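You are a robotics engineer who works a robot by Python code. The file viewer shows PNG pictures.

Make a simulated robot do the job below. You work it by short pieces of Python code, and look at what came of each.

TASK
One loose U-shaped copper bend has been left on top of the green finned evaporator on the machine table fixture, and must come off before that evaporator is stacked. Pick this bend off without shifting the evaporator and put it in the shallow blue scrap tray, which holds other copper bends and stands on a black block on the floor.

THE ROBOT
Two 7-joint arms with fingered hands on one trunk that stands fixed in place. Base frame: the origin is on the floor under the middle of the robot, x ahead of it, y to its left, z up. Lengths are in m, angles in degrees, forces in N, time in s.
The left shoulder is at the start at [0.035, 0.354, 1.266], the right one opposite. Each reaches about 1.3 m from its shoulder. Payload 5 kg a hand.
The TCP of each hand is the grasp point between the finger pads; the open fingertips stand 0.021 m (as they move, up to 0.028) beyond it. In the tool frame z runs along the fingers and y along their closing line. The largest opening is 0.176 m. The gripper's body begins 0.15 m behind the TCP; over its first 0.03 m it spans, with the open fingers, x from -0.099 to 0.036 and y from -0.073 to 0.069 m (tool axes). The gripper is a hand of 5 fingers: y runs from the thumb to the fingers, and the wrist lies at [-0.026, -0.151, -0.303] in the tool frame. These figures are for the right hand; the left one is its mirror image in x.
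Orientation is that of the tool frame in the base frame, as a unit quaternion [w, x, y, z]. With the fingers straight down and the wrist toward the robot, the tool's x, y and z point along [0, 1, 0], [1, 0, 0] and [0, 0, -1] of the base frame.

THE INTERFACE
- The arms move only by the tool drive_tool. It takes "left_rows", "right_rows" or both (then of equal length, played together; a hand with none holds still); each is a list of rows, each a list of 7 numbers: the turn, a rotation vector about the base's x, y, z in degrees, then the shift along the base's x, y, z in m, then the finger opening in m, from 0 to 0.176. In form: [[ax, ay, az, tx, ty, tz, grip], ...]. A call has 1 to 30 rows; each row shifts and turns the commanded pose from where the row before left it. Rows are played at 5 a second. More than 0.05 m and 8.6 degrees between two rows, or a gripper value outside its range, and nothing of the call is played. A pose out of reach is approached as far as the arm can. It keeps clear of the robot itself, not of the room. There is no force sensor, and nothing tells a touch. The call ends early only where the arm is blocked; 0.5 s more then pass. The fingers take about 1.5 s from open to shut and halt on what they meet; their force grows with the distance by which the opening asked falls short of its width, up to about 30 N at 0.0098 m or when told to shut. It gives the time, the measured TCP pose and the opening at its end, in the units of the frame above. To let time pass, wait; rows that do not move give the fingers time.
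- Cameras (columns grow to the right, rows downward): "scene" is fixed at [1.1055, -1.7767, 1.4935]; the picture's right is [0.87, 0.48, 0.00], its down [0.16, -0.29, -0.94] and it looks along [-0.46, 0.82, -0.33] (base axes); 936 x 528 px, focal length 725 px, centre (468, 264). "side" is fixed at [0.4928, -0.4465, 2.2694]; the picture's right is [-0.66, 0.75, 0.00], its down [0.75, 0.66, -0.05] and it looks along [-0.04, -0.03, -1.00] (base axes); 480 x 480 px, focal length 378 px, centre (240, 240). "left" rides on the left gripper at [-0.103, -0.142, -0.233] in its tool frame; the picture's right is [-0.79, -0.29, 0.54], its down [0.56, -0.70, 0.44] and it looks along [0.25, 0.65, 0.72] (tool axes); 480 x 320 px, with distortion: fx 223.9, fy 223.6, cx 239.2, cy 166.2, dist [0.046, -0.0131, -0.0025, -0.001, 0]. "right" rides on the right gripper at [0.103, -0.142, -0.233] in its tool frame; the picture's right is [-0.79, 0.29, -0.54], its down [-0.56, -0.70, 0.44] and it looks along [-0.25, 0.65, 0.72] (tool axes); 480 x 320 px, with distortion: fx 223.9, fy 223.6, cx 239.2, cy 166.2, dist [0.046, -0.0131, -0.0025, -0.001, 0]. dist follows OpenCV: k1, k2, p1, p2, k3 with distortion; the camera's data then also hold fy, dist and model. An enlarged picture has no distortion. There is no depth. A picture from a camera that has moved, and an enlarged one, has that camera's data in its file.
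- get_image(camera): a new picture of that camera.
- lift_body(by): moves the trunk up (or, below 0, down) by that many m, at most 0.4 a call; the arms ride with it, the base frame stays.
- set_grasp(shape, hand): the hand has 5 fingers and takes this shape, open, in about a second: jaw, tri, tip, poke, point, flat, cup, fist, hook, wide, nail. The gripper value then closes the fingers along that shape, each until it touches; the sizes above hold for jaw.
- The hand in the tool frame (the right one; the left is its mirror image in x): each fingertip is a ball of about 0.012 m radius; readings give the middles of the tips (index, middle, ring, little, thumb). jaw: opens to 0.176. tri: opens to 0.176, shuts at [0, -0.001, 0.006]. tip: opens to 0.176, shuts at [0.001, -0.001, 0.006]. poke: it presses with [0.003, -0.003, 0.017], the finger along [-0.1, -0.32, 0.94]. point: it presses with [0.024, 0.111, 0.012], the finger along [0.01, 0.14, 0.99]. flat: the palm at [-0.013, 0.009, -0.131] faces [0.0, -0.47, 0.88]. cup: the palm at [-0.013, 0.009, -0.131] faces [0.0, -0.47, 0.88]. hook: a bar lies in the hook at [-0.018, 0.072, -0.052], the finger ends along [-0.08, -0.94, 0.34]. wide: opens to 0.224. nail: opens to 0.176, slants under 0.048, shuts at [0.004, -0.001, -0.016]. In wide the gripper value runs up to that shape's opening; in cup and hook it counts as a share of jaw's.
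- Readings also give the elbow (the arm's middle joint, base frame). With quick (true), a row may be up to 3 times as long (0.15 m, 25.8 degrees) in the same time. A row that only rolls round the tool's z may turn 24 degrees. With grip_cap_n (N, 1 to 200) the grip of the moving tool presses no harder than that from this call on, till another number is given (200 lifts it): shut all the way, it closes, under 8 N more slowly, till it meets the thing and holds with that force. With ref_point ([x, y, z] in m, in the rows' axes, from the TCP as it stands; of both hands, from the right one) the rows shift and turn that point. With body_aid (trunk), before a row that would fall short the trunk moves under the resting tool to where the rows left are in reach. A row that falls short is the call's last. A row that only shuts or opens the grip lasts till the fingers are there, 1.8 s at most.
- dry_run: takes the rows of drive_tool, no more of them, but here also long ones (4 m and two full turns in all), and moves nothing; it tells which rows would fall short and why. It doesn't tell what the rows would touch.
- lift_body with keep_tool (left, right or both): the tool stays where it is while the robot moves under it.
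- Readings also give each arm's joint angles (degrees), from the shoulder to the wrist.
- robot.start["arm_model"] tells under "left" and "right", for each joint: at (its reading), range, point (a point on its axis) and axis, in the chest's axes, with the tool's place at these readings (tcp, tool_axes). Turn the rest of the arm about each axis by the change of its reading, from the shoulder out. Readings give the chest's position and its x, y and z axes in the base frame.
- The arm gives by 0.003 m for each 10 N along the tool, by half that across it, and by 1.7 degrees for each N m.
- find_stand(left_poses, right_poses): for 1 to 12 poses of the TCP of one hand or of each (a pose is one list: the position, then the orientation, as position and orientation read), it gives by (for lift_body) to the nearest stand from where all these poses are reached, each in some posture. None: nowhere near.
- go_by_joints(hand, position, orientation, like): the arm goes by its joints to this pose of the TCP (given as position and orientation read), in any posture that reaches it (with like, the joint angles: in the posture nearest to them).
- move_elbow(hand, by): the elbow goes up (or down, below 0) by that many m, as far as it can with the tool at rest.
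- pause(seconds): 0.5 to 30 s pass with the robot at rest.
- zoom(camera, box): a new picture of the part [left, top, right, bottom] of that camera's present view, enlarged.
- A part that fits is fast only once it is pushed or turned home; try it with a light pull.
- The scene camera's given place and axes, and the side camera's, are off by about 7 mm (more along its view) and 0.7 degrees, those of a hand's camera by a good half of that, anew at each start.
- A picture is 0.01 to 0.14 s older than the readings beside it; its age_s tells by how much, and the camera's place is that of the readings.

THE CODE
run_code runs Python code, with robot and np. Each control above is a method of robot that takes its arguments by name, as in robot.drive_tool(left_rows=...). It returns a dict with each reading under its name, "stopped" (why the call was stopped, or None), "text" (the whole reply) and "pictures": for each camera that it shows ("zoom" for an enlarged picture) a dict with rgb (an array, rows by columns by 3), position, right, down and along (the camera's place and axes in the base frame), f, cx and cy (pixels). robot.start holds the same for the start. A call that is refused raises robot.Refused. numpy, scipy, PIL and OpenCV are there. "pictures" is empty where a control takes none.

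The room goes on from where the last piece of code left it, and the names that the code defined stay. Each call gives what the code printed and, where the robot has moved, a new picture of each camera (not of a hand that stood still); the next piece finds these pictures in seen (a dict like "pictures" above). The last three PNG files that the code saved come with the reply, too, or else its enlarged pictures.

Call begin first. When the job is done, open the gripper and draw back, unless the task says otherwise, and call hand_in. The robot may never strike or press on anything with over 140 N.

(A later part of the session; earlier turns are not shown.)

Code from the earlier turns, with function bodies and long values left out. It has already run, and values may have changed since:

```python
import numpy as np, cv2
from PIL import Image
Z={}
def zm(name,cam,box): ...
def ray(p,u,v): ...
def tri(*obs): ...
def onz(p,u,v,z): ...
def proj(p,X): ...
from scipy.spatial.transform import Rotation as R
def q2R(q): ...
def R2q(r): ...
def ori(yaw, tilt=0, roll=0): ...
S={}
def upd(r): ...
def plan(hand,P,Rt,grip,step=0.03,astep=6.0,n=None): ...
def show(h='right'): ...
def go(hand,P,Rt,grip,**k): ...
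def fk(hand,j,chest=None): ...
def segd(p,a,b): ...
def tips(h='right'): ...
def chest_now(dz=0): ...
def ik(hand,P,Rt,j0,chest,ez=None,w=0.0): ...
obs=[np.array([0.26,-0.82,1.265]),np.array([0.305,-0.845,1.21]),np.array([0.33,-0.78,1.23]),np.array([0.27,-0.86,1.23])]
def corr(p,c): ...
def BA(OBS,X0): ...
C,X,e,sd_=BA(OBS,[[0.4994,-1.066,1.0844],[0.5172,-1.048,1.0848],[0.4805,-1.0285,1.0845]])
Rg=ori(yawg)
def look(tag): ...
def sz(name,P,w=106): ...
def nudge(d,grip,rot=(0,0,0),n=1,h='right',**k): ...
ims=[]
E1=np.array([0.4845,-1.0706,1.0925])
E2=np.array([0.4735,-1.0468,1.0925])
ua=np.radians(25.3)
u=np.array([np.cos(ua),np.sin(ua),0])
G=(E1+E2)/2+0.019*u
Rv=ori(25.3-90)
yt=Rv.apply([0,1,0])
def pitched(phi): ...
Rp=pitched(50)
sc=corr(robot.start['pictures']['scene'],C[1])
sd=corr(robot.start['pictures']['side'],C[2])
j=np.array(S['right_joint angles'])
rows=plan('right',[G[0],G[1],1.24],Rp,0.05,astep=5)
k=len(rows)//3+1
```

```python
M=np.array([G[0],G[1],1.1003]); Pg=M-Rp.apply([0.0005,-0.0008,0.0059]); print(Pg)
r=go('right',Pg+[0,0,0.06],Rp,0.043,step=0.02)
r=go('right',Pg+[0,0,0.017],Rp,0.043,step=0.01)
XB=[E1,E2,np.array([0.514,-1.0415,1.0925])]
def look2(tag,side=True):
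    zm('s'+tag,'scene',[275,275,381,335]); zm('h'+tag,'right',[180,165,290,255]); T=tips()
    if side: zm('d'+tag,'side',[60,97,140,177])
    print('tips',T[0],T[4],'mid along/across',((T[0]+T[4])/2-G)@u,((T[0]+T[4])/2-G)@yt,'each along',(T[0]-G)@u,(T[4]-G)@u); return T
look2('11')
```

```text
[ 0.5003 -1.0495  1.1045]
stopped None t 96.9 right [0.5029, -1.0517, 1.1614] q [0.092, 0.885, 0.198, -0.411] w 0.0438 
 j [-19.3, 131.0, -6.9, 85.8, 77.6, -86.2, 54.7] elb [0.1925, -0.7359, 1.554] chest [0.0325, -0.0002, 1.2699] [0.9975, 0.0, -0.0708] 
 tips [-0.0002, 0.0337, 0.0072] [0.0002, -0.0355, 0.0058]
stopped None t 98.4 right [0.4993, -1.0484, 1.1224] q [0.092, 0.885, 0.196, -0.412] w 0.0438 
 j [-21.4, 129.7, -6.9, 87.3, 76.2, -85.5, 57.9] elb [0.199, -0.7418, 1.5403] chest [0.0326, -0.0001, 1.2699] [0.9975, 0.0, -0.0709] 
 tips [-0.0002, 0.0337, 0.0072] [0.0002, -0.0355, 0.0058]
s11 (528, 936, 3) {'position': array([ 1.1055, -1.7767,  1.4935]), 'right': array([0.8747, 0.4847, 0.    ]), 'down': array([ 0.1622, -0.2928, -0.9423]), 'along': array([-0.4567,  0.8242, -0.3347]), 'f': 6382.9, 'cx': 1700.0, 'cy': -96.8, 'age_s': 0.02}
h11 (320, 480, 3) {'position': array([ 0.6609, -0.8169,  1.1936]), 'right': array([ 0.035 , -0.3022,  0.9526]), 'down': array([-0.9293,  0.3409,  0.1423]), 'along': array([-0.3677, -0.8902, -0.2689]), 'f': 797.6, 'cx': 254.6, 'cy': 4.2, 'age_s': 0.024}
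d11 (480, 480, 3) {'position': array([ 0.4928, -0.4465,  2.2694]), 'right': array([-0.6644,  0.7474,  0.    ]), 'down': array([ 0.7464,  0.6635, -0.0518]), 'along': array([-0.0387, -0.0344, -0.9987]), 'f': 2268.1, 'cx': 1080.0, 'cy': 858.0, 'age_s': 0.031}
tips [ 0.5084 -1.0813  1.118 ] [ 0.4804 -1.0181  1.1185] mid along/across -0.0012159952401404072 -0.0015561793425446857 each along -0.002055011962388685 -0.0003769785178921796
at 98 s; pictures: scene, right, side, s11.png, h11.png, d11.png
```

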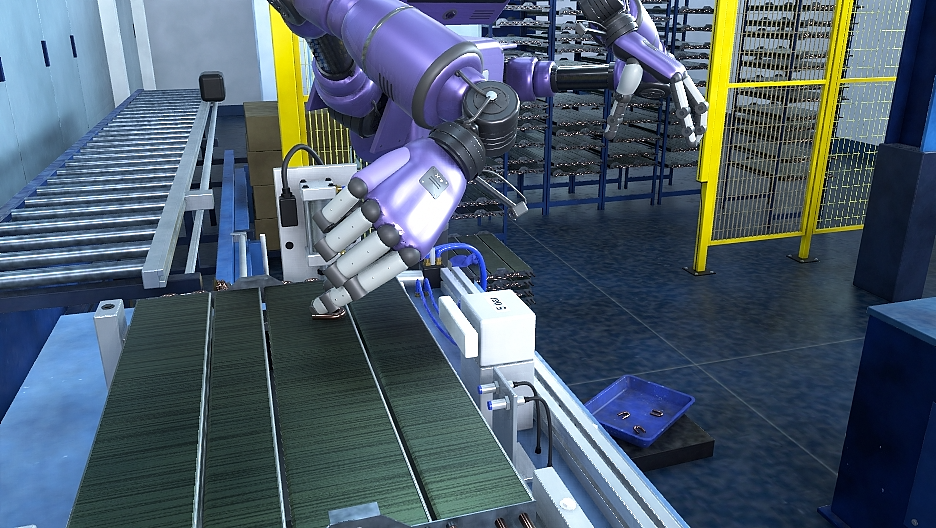

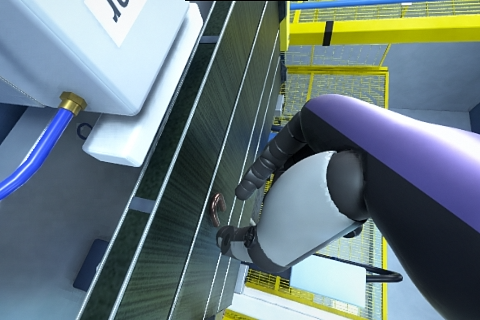

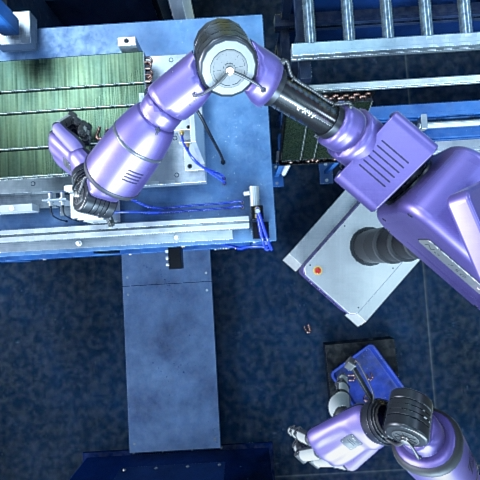

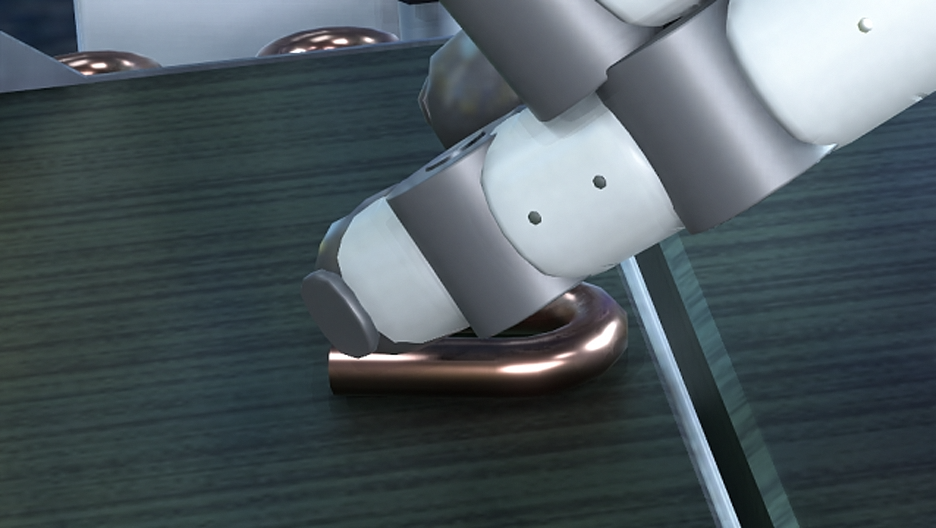

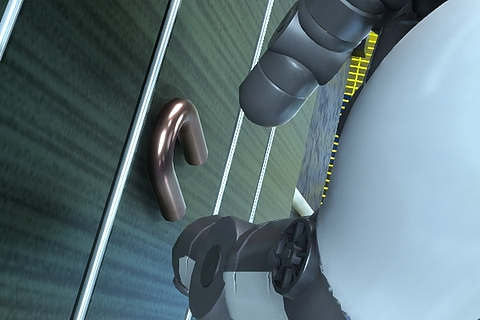

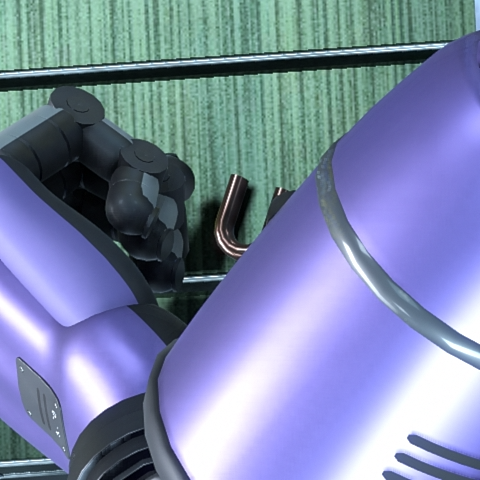

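```python
T=tips()
for n,c in (('s11',1),('h11',0)):
    p=corr(Z[n],C[c]); print(n,proj(p,T[0]),proj(p,T[4]),[proj(p,x).round() for x in XB])
d=0.001*u+0.0008*yt
nudge([d[0],d[1],-0.013],0.043,n=3); print(S['right_position'],tips()[[0,4]])
for dz in (-0.002,-0.0015,-0.0015):
    nudge([0,0,dz],0.043); print(S['right_position'],tips()[0],tips()[4])
look2('12',False)
```

```text
s11 [395.2235 266.8529] [510.8165  99.6087] [array([329., 365.]), array([373., 300.]), array([596., 337.])]
h11 [269.2043 101.0255] [214.038  258.6619] [array([199., 155.]), array([176., 211.]), array([170., 125.])]
[0.5, -1.0483, 1.1086] [[ 0.5092 -1.0812  1.1041]
 [ 0.481  -1.018   1.1047]]
[0.5016, -1.0483, 1.1081] [ 0.5108 -1.0812  1.1036] [ 0.4827 -1.018   1.1042]
[0.5006, -1.0482, 1.1079] [ 0.5098 -1.0811  1.1033] [ 0.4816 -1.0179  1.1041]
[0.5003, -1.0473, 1.105] [ 0.5095 -1.0802  1.1005] [ 0.4814 -1.017   1.1012]
s12 (528, 936, 3) {'position': array([ 1.1055, -1.7767,  1.4935]), 'right': array([0.8747, 0.4847, 0.    ]), 'down': array([ 0.1622, -0.2928, -0.9423]), 'along': array([-0.4567,  0.8242, -0.3347]), 'f': 6382.9, 'cx': 1700.0, 'cy': -96.8, 'age_s': 0.037}
h12 (320, 480, 3) {'position': array([ 0.6615, -0.8144,  1.1775]), 'right': array([ 0.0359, -0.3018,  0.9526]), 'down': array([-0.9299,  0.3391,  0.1424]), 'along': array([-0.366 , -0.891 , -0.2685]), 'f': 797.6, 'cx': 254.6, 'cy': 4.2, 'age_s': 0.041}
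tips [ 0.5095 -1.0802  1.1005] [ 0.4814 -1.017   1.1012] mid along/across 0.00015976794788480827 -0.00212945435568799 each along -0.0006463447382795625 0.0009658806340491282
at 102 s; pictures: scene, right, side, s12.png, h12.png
```

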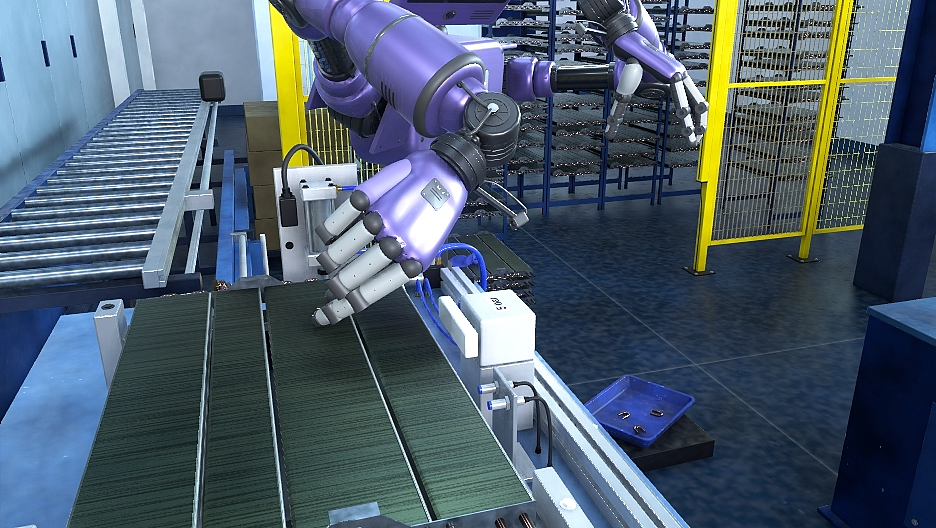

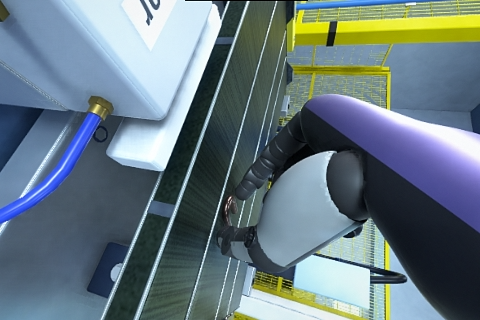

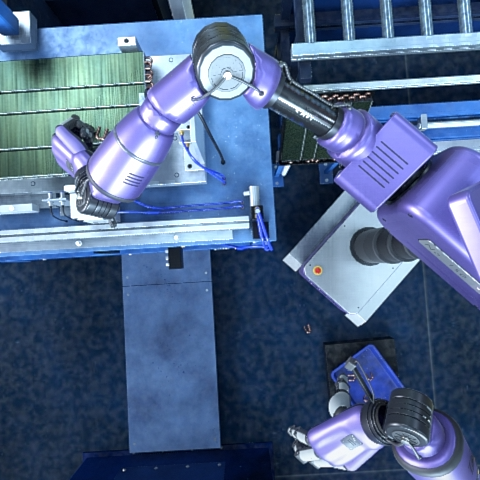

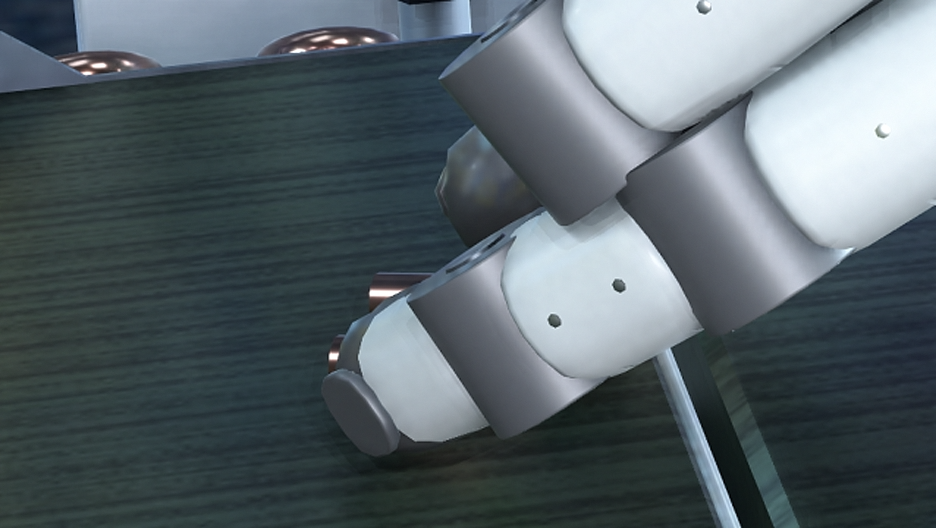

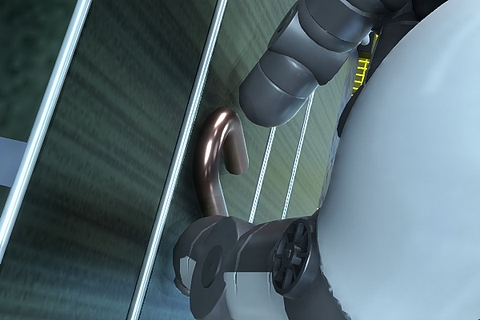

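```python
ims=[]
for dz,dy in ((-0.0012,0.001),(-0.0012,0)):
    d=dy*yt; nudge([d[0],d[1],dz],0.043); print(S['right_position'],tips()[0],tips()[4],S['right_fingertips'][0],S['right_fingertips'][4])
    p=robot.zoom(camera='scene',box=[275,275,381,335])['pictures']['zoom']; ims.append(p['rgb'][250:528])
Image.fromarray(np.vstack(ims)).save('seq.png')
zm('h13','right',[200,175,280,255]);
```

```text
[0.5011, -1.05, 1.1056] [ 0.5102 -1.0829  1.101 ] [ 0.4814 -1.0196  1.1027] [-0.0002, 0.0337, 0.0072] [-0.001, -0.0359, 0.0058]
[0.4996, -1.0493, 1.1047] [ 0.5088 -1.0822  1.1002] [ 0.4797 -1.0187  1.1018] [-0.0002, 0.0337, 0.0072] [-0.0009, -0.0361, 0.0057]
h13 (320, 480, 3) {'position': array([ 0.6626, -0.8169,  1.1767]), 'right': array([ 0.0377, -0.3019,  0.9527]), 'down': array([-0.9299,  0.3385,  0.144 ]), 'along': array([-0.3659, -0.8913, -0.2679]), 'f': 897.9, 'cx': 236.6, 'cy': -35.5, 'age_s': 0.025}
at 104 s; pictures: scene, side, seq.png, h13.png
```

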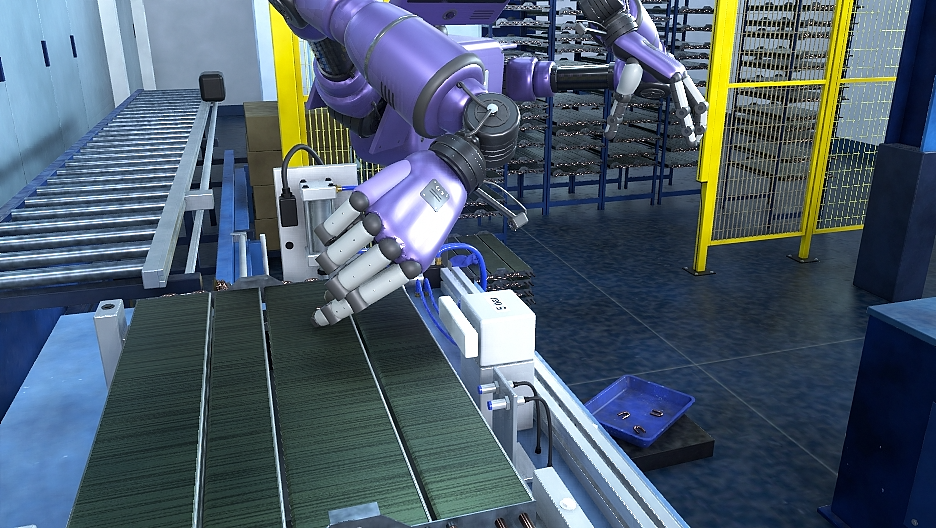

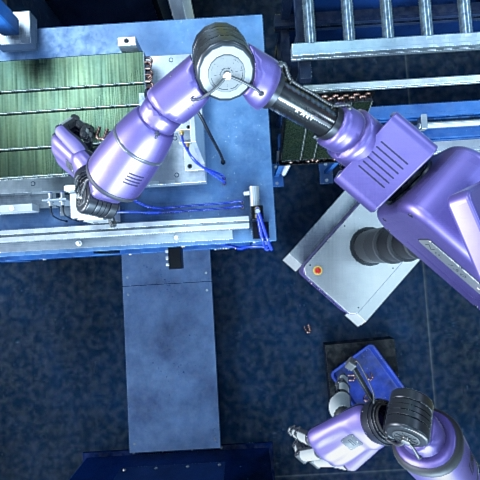

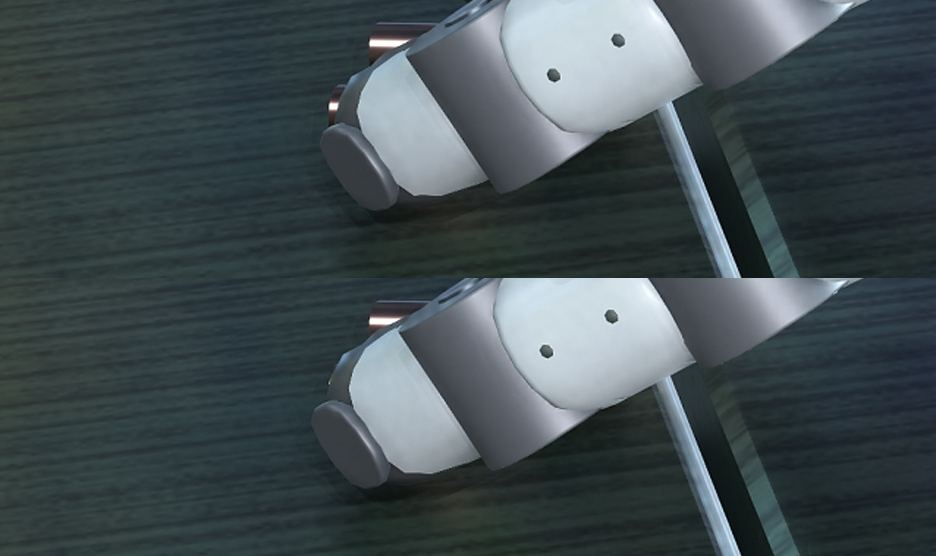

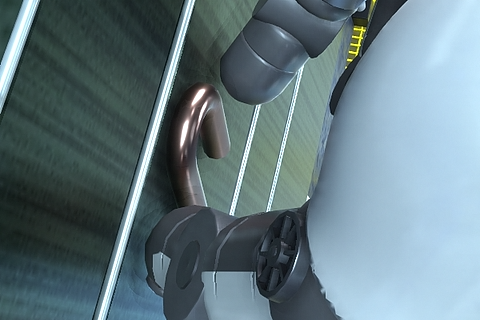

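```python
r=upd(robot.drive_tool(right_rows=[[0,0,0,0,0,0,0.0]]*4,grip_cap_n=5)); show()
look2('14',True); zm('h14','right',[200,175,280,255]);
```

```text
stopped None t 105.4 right [0.5017, -1.0505, 1.1052] q [0.095, 0.885, 0.196, -0.412] w 0.0244 
 j [-23.1, 129.7, -7.0, 87.4, 76.0, -84.4, 59.6] elb [0.2095, -0.7415, 1.5363] chest [0.0323, 0.0003, 1.2697] [0.9975, 0.0, -0.0707] 
 tips [0.0006, 0.0246, 0.0074] [-0.0008, -0.0288, 0.0052]
s14 (528, 936, 3) {'position': array([ 1.1055, -1.7767,  1.4935]), 'right': array([0.8747, 0.4847, 0.    ]), 'down': array([ 0.1622, -0.2928, -0.9423]), 'along': array([-0.4567,  0.8242, -0.3347]), 'f': 6382.9, 'cx': 1700.0, 'cy': -96.8, 'age_s': 0.021}
h14 (320, 480, 3) {'position': array([ 0.6616, -0.8169,  1.1765]), 'right': array([ 0.034 , -0.2958,  0.9546]), 'down': array([-0.9299,  0.3407,  0.1387]), 'along': array([-0.3662, -0.8924, -0.2635]), 'f': 797.6, 'cx': 254.6, 'cy': 4.2, 'age_s': 0.025}
d14 (480, 480, 3) {'position': array([ 0.4928, -0.4465,  2.2694]), 'right': array([-0.6644,  0.7474,  0.    ]), 'down': array([ 0.7464,  0.6635, -0.0518]), 'along': array([-0.0387, -0.0344, -0.9987]), 'f': 2268.1, 'cx': 1080.0, 'cy': 858.0, 'age_s': 0.033}
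tips [ 0.5074 -1.075   1.1001] [ 0.4854 -1.0264  1.1023] mid along/across 0.00014113482264937728 0.00020142747332395266 each along -0.00032040405930186327 0.0006026737046005233
h14 (320, 480, 3) {'position': array([ 0.6616, -0.8169,  1.1765]), 'right': array([ 0.034 , -0.2958,  0.9546]), 'down': array([-0.9299,  0.3407,  0.1387]), 'along': array([-0.3662, -0.8924, -0.2635]), 'f': 897.9, 'cx': 236.6, 'cy': -35.5, 'age_s': 0.025}
at 105 s; pictures: scene, right, side, s14.png, d14.png, h14.png
```

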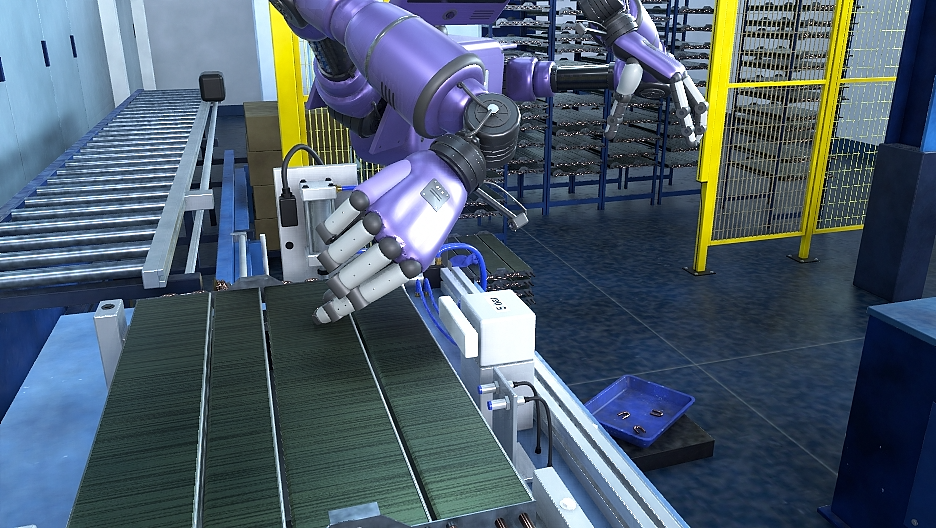

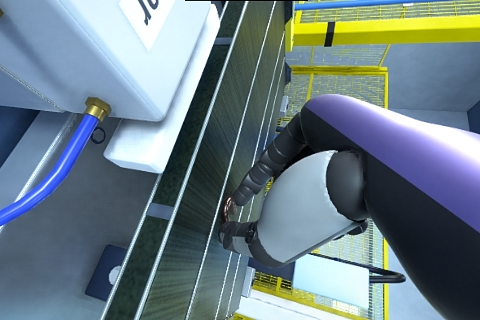

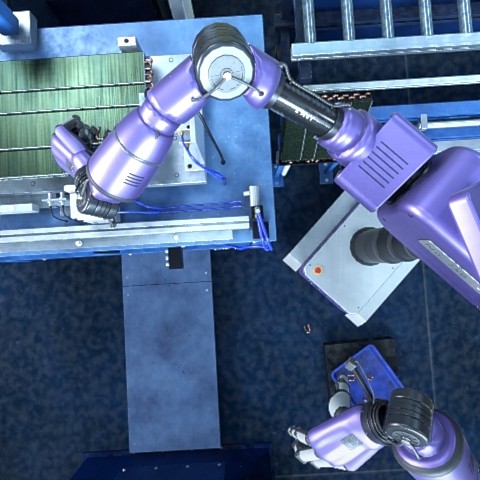

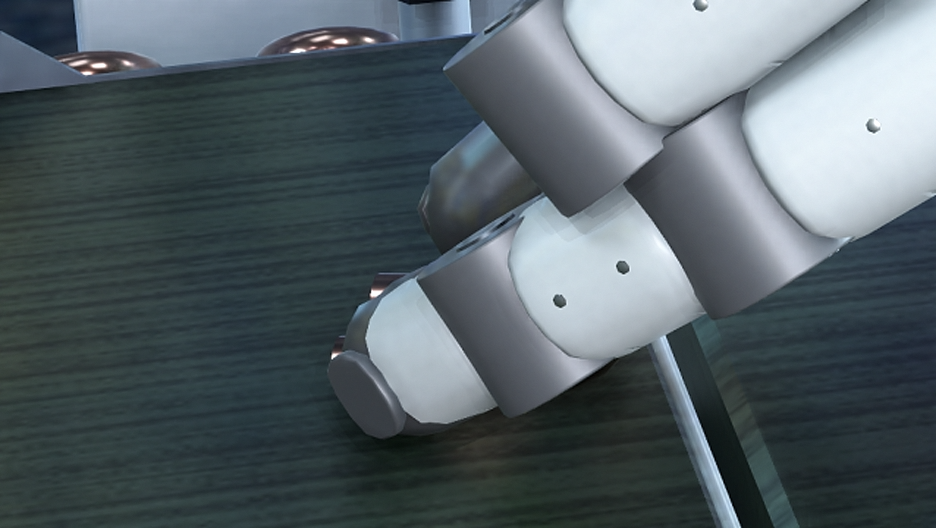

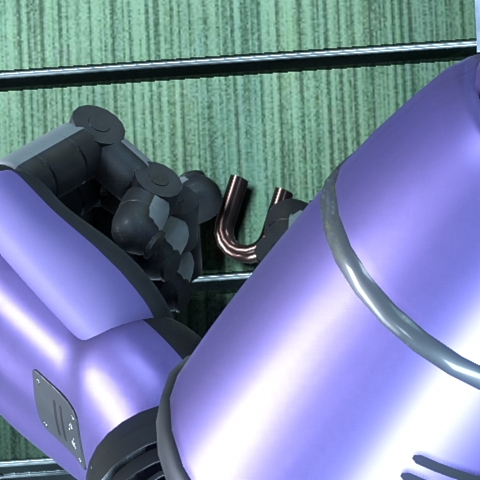

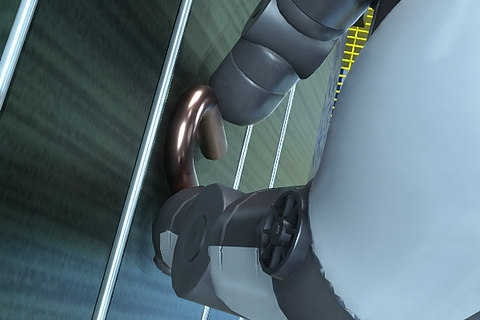

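```python
def hz():
    return robot.zoom(camera='right',box=[205,185,275,250])['pictures']['zoom']['rgb'][:,60:420]
ims=[hz()]
nudge([0,0,0.003],0.0); print(S['right_position'],S['right_width'],S['right_fingertips'][0],S['right_fingertips'][4]); ims.append(hz())
nudge([0,0,0.006],0.0,n=2); print(S['right_position'],S['right_width'],S['right_fingertips'][0],S['right_fingertips'][4]); ims.append(hz())
Image.fromarray(np.hstack(ims)).resize((1620,480),Image.LANCZOS).save('seq.png')
zm('s15','scene',[275,275,381,335]); zm('d15','side',[70,107,130,167]);
```

```text
[0.5007, -1.0487, 1.1052] 0.0252 [0.0006, 0.0246, 0.0074] [-0.0008, -0.0288, 0.0052]
[0.4992, -1.0481, 1.1115] 0.02 [0.0012, 0.0176, 0.0076] [-0.0002, -0.024, 0.0044]
s15 (528, 936, 3) {'position': array([ 1.1055, -1.7767,  1.4935]), 'right': array([0.8747, 0.4847, 0.    ]), 'down': array([ 0.1622, -0.2928, -0.9423]), 'along': array([-0.4567,  0.8242, -0.3347]), 'f': 6382.9, 'cx': 1700.0, 'cy': -96.8, 'age_s': 0.018}
d15 (480, 480, 3) {'position': array([ 0.4928, -0.4465,  2.2694]), 'right': array([-0.6644,  0.7474,  0.    ]), 'down': array([ 0.7464,  0.6635, -0.0518]), 'along': array([-0.0387, -0.0344, -0.9987]), 'f': 3024.2, 'cx': 1360.0, 'cy': 1064.0, 'age_s': 0.03}
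at 108 s; pictures: scene, right, side, seq.png, s15.png, d15.png
```

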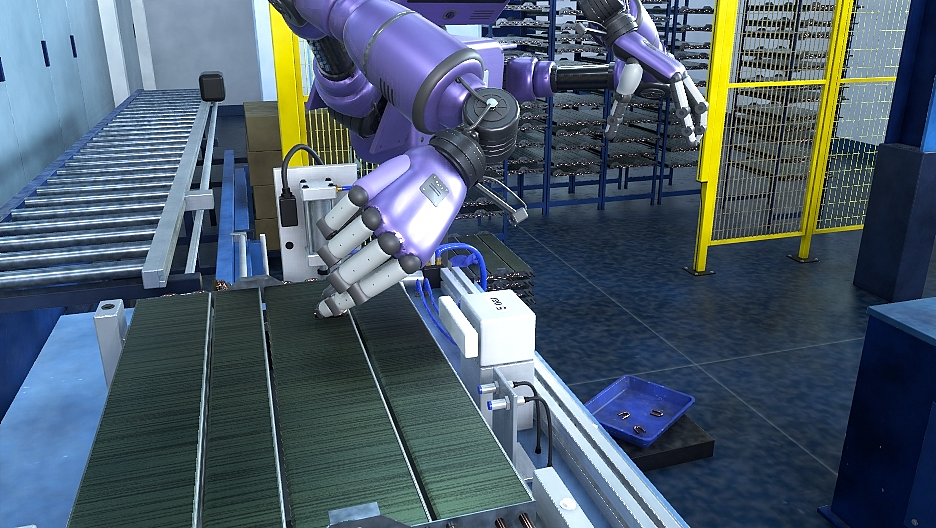

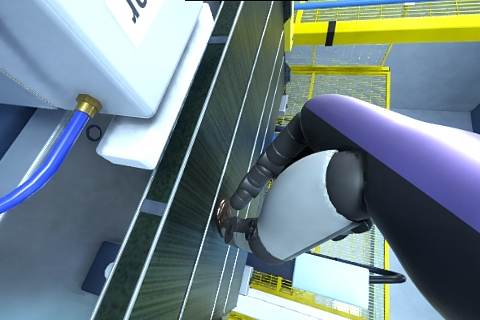

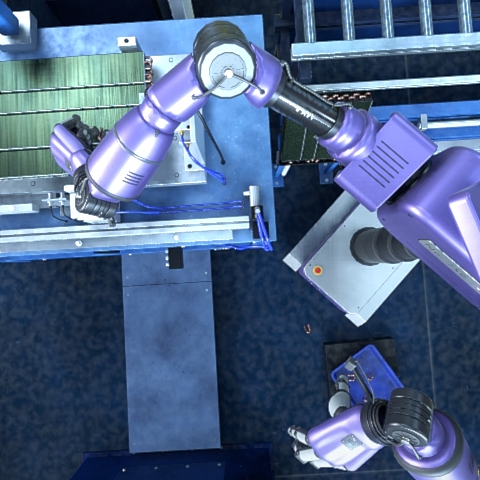

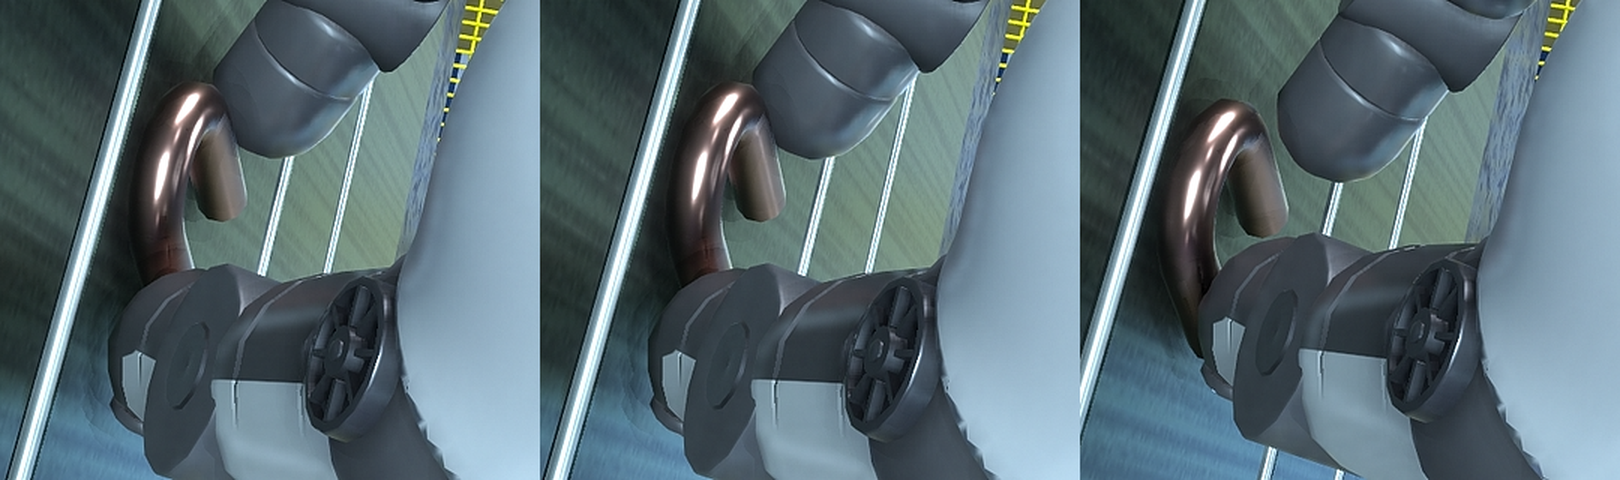

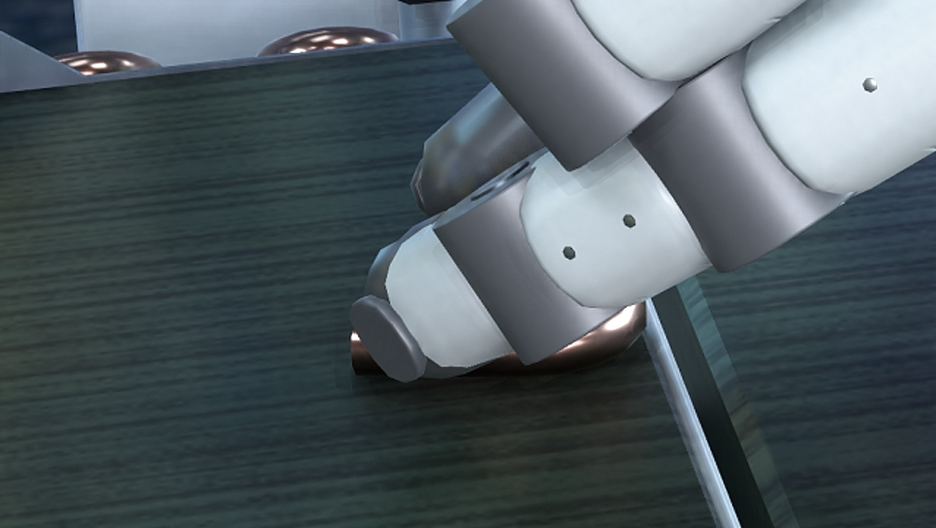

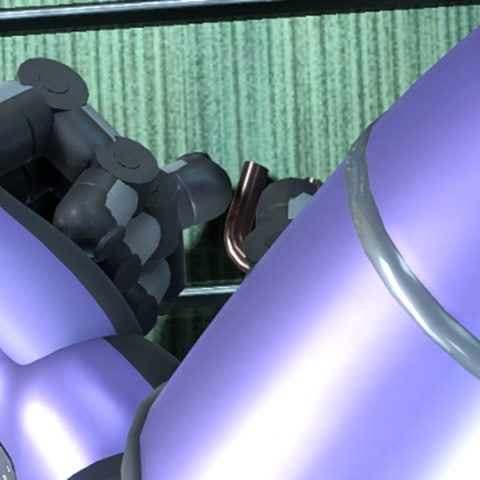

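```python
upd(robot.drive_tool(right_rows=[[0,0,0,0,0,0.005,0.025],[0,0,0,0,0,0.008,0.03],[0,0,0,0,0,0.012,0.04],[0,0,0,0,0,0.02,0.04],[0,0,0,0,0,0.03,0.04],[0,0,0,0,0,0.03,0.04]])); show()
r=go('right',[G[0],G[1],1.22],Rv,0.04,astep=5)
upd(robot.set_grasp(shape='nail',hand='right'))
upd(robot.drive_tool(right_rows=[[0,0,0,0,0,0,0.044]]*2,grip_cap_n=200)); show()
zm('s16','scene',[285,275,391,335]); zm('h16','right',[160,190,250,250]); zm('d16','side',[70,107,130,167]);
```

```text
stopped None t 109.3 right [0.5032, -1.0477, 1.2175] q [0.091, 0.886, 0.199, -0.408] w 0.0401 
 j [-15.8, 132.7, -6.7, 84.2, 79.1, -87.9, 50.2] elb [0.1792, -0.7262, 1.5741] chest [0.0319, -0.0005, 1.2717] [0.9975, 0.0, -0.0701] 
 tips [0.0004, 0.0318, 0.0074] [0.0003, -0.0332, 0.0048]
stopped None t 111.7 right [0.4936, -1.0522, 1.2192] q [-0.001, 0.976, 0.217, -0.003] w 0.0403 
 j [34.9, 118.8, -29.4, 92.1, 84.2, -72.2, 56.9] elb [-0.056, -0.7973, 1.4779] chest [0.0322, -0.0002, 1.2715] [0.9975, 0.0, -0.0703] 
 tips [0.0004, 0.0318, 0.0074] [0.0003, -0.0332, 0.0048]
stopped None t 115.4 right [0.4932, -1.0523, 1.2191] q [-0.002, 0.976, 0.216, -0.007] w 0.0469 
 j [34.3, 118.8, -28.9, 92.0, 84.1, -72.6, 57.0] elb [-0.0565, -0.7994, 1.4783] chest [0.0318, -0.0004, 1.2715] [0.9975, 0.0, -0.07] 
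 tips [0.0034, 0.0348, -0.0152] [0.0024, -0.0358, -0.0164]
s16 (528, 936, 3) {'position': array([ 1.1055, -1.7767,  1.4935]), 'right': array([0.8747, 0.4847, 0.    ]), 'down': array([ 0.1622, -0.2928, -0.9423]), 'along': array([-0.4567,  0.8242, -0.3347]), 'f': 6382.9, 'cx': 1612.0, 'cy': -96.8, 'age_s': 0.036}
h16 (320, 480, 3) {'position': array([ 0.53  , -0.8788,  1.4515]), 'right': array([-0.5881, -0.594 ,  0.5488]), 'down': array([-0.8079,  0.4011, -0.4316]), 'along': array([ 0.0363, -0.6973, -0.7158]), 'f': 1196.4, 'cx': 421.1, 'cy': -127.2, 'age_s': 0.04}
d16 (480, 480, 3) {'position': array([ 0.4928, -0.4465,  2.2694]), 'right': array([-0.6644,  0.7474,  0.    ]), 'down': array([ 0.7464,  0.6635, -0.0518]), 'along': array([-0.0387, -0.0344, -0.9987]), 'f': 3024.2, 'cx': 1360.0, 'cy': 1064.0, 'age_s': 0.048}
at 115 s; pictures: scene, right, side, s16.png, h16.png, d16.png
```

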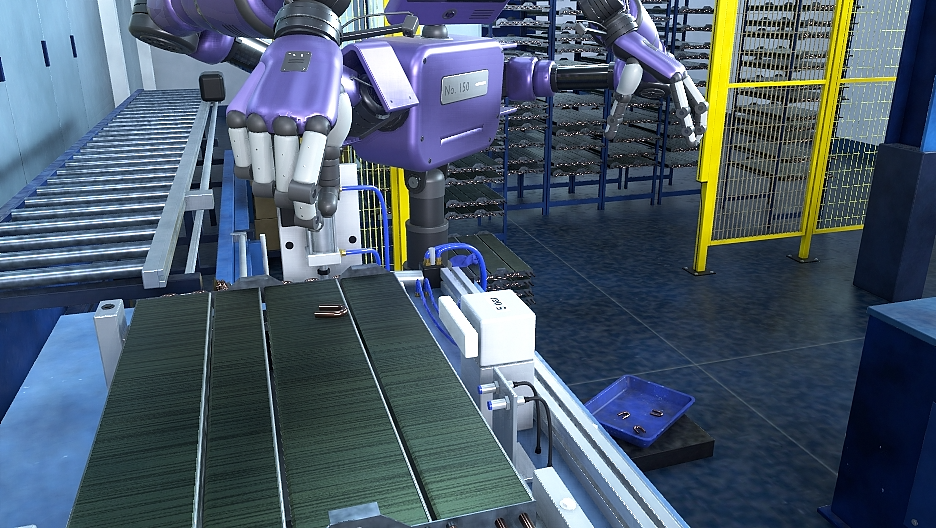

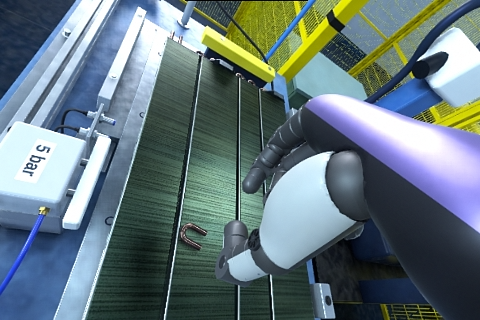

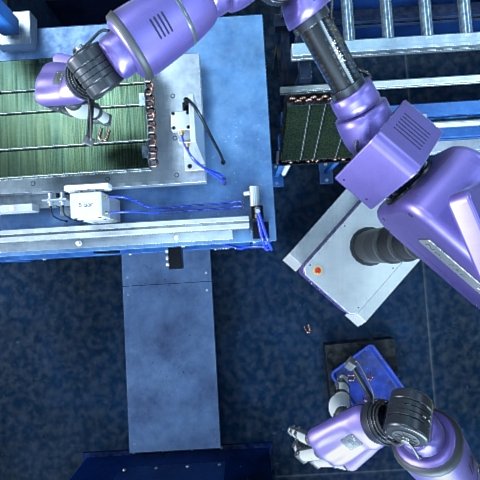

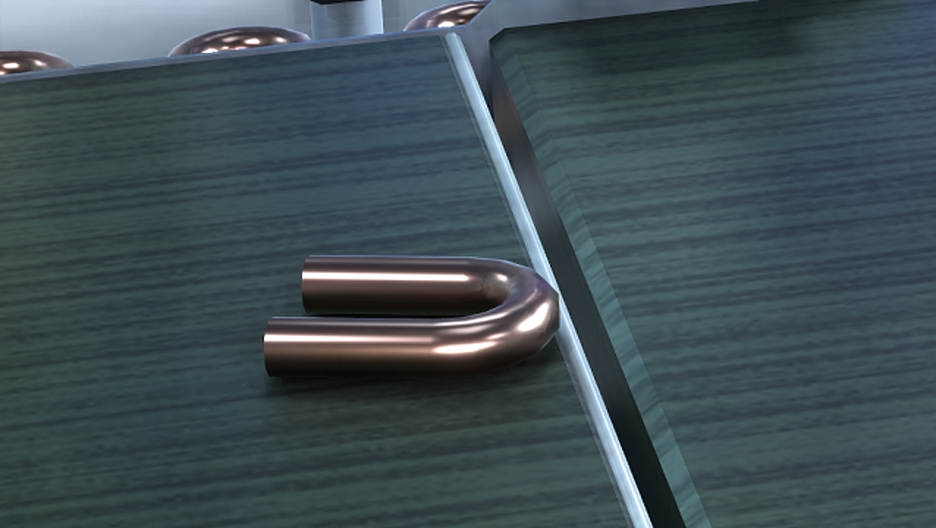

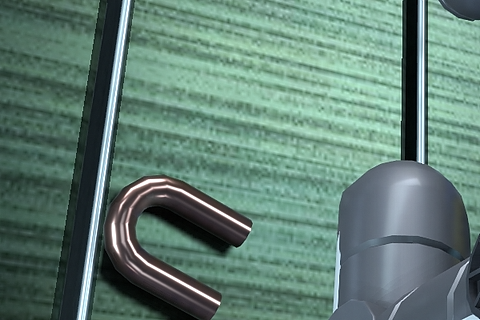

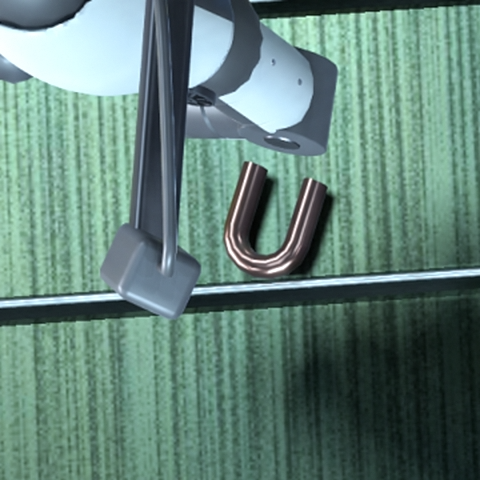

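```python
ps=corr(Z['s16'],C[1]); pd=corr(Z['d16'],C[2]); ph=corr(Z['h16'],C[0])
E1,e1=tri((ps,265,347),(pd,256,162),(ph,245,233)); E2,e2=tri((ps,303,284),(pd,316,181),(ph,215,307)); A,e3=tri((pd,262,268),(ph,122,219))
print(E1,e1,E2,e2,A,e3)
mid=(E1+E2)/2; d=E2-E1; a1=np.degrees(np.arctan2(d[1],d[0]))-90; a2=np.degrees(np.arctan2(*(A-mid)[[1,0]])); print(a1,a2)
ua=(a1+a2)/2; u=np.array([np.cos(np.radians(ua)),np.sin(np.radians(ua)),0]); G=mid+0.018*u
Rv=ori(ua-90); yt=Rv.apply([0,1,0]); Pg=G-Rv.apply([0.0035,-0.0008,0]); print(G,Pg)
r=go('right',[Pg[0],Pg[1],1.15],Rv,0.044,step=0.02)
r=go('right',[Pg[0],Pg[1],1.105],Rv,0.044,step=0.01)
def rel():
    T=tips(); m=(T[0]+T[4])/2
    print('TCP',S['right_position'],'w',S['right_width'],'tip z',T[0][2].round(4),T[4][2].round(4),'along',((T[0]-G)@u).round(4),((T[4]-G)@u).round(4),'across',((T[0]-G)@yt).round(4),((T[4]-G)@yt).round(4),'elb',S['right_elbow'])
rel(); zm('h17','right',[195,170,285,250]);
```

```text
[ 0.4827 -1.0627  1.0921] [np.float64(0.0001217940988310743), np.float64(0.0009785028450180688), np.float64(0.0010367011798551736)] [ 0.4718 -1.0399  1.0922] [np.float64(0.0003392428031963537), np.float64(0.0005527339765555811), np.float64(0.0007767813473885355)] [ 0.5116 -1.035   1.0855] [np.float64(2.3007638849794987e-06), np.float64(2.3007638846131777e-06)]
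25.348300004688028 25.411664086159576
[ 0.4935 -1.0436  1.0921] [ 0.4907 -1.0458  1.0921]
stopped None t 117.2 right [0.4909, -1.0462, 1.1496] q [0.0, 0.976, 0.218, 0.004] w 0.0469 
 j [37.5, 118.8, -38.2, 97.2, 81.2, -65.6, 62.4] elb [-0.0666, -0.8037, 1.4691] chest [0.0322, -0.0004, 1.2712] [0.9975, 0.0, -0.0701] 
 tips [0.0034, 0.0348, -0.0152] [0.0024, -0.0358, -0.0164]
stopped None t 118.8 right [0.4891, -1.0458, 1.1053] q [0.001, 0.975, 0.222, -0.001] w 0.0469 
 j [37.5, 118.1, -42.4, 99.0, 78.8, -62.3, 65.0] elb [-0.0659, -0.8038, 1.4594] chest [0.0323, -0.0005, 1.2712] [0.9975, 0.0, -0.0702] 
 tips [0.0034, 0.0348, -0.0152] [0.0024, -0.0358, -0.0164]
TCP [0.4891, -1.0458, 1.1053] w 0.0469 tip z 1.1205 1.1216 along -0.0013 -0.0027 across 0.0349 -0.0357 elb [-0.0659, -0.8038, 1.4594]
h17 (320, 480, 3) {'position': array([ 0.5227, -0.872 ,  1.3386]), 'right': array([-0.5884, -0.6009,  0.541 ]), 'down': array([-0.8068,  0.3923, -0.4417]), 'along': array([ 0.0531, -0.6964, -0.7157]), 'f': 897.0, 'cx': 236.6, 'cy': -15.3, 'age_s': 0.044}
at 119 s; pictures: scene, right, side, h17.png
```

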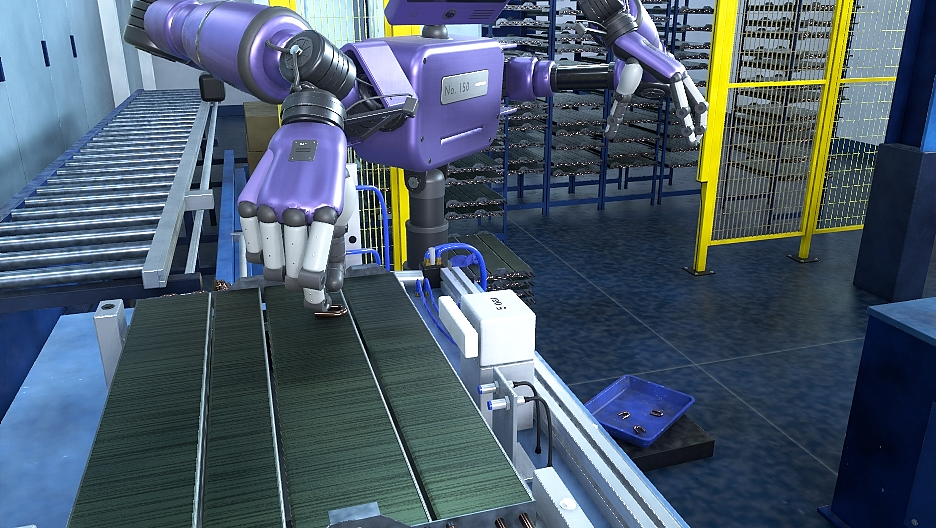

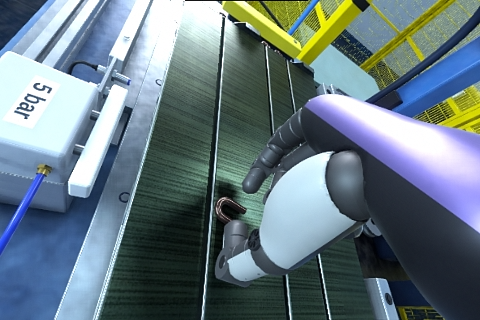

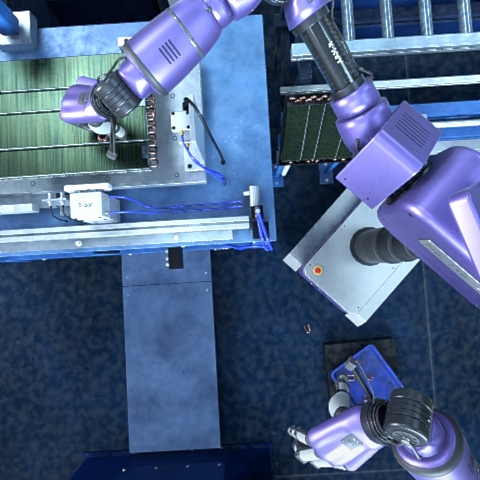

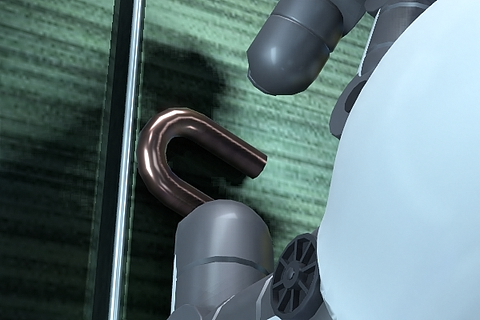

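```python
d=0.0015*u
nudge([d[0],d[1],-0.0135],0.044,n=3); rel()
dz=1.088-S['right_position'][2]; nudge([0,0,dz],0.044,n=2); rel()
def hz():
    return robot.zoom(camera='right',box=[205,178,275,243])['pictures']['zoom']['rgb'][:,60:420]
ims=[hz()]
r=upd(robot.drive_tool(right_rows=[[0,0,0,0,0,0,0.0]]*4,grip_cap_n=5)); rel(); ims.append(hz())
nudge([0,0,0.007],0.0,n=4); rel(); ims.append(hz())
Image.fromarray(np.hstack(ims)).resize((1620,480),Image.LANCZOS).save('seq.png')
zm('s18','scene',[275,275,381,335]);
```

```text
TCP [0.4922, -1.0443, 1.091] w 0.0469 tip z 1.1062 1.1073 along 0.0021 0.0008 across 0.0349 -0.0357 elb [-0.0613, -0.8085, 1.4581]
TCP [0.493, -1.044, 1.0884] w 0.0469 tip z 1.1036 1.1048 along 0.003 0.0016 across 0.035 -0.0356 elb [-0.0583, -0.81, 1.456]
TCP [0.4921, -1.0452, 1.0901] w 0.0251 tip z 1.105 1.1074 along 0.0024 0.0016 across 0.0252 -0.0275 elb [-0.0617, -0.8069, 1.4582]
TCP [0.4933, -1.044, 1.0963] w 0.0247 tip z 1.1106 1.1137 along 0.0039 0.0033 across 0.0236 -0.0281 elb [-0.06, -0.8089, 1.4591]
s18 (528, 936, 3) {'position': array([ 1.1055, -1.7767,  1.4935]), 'right': array([0.8747, 0.4847, 0.    ]), 'down': array([ 0.1622, -0.2928, -0.9423]), 'along': array([-0.4567,  0.8242, -0.3347]), 'f': 6382.9, 'cx': 1700.0, 'cy': -96.8, 'age_s': 0.041}
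at 124 s; pictures: scene, right, side, seq.png, s18.png
```

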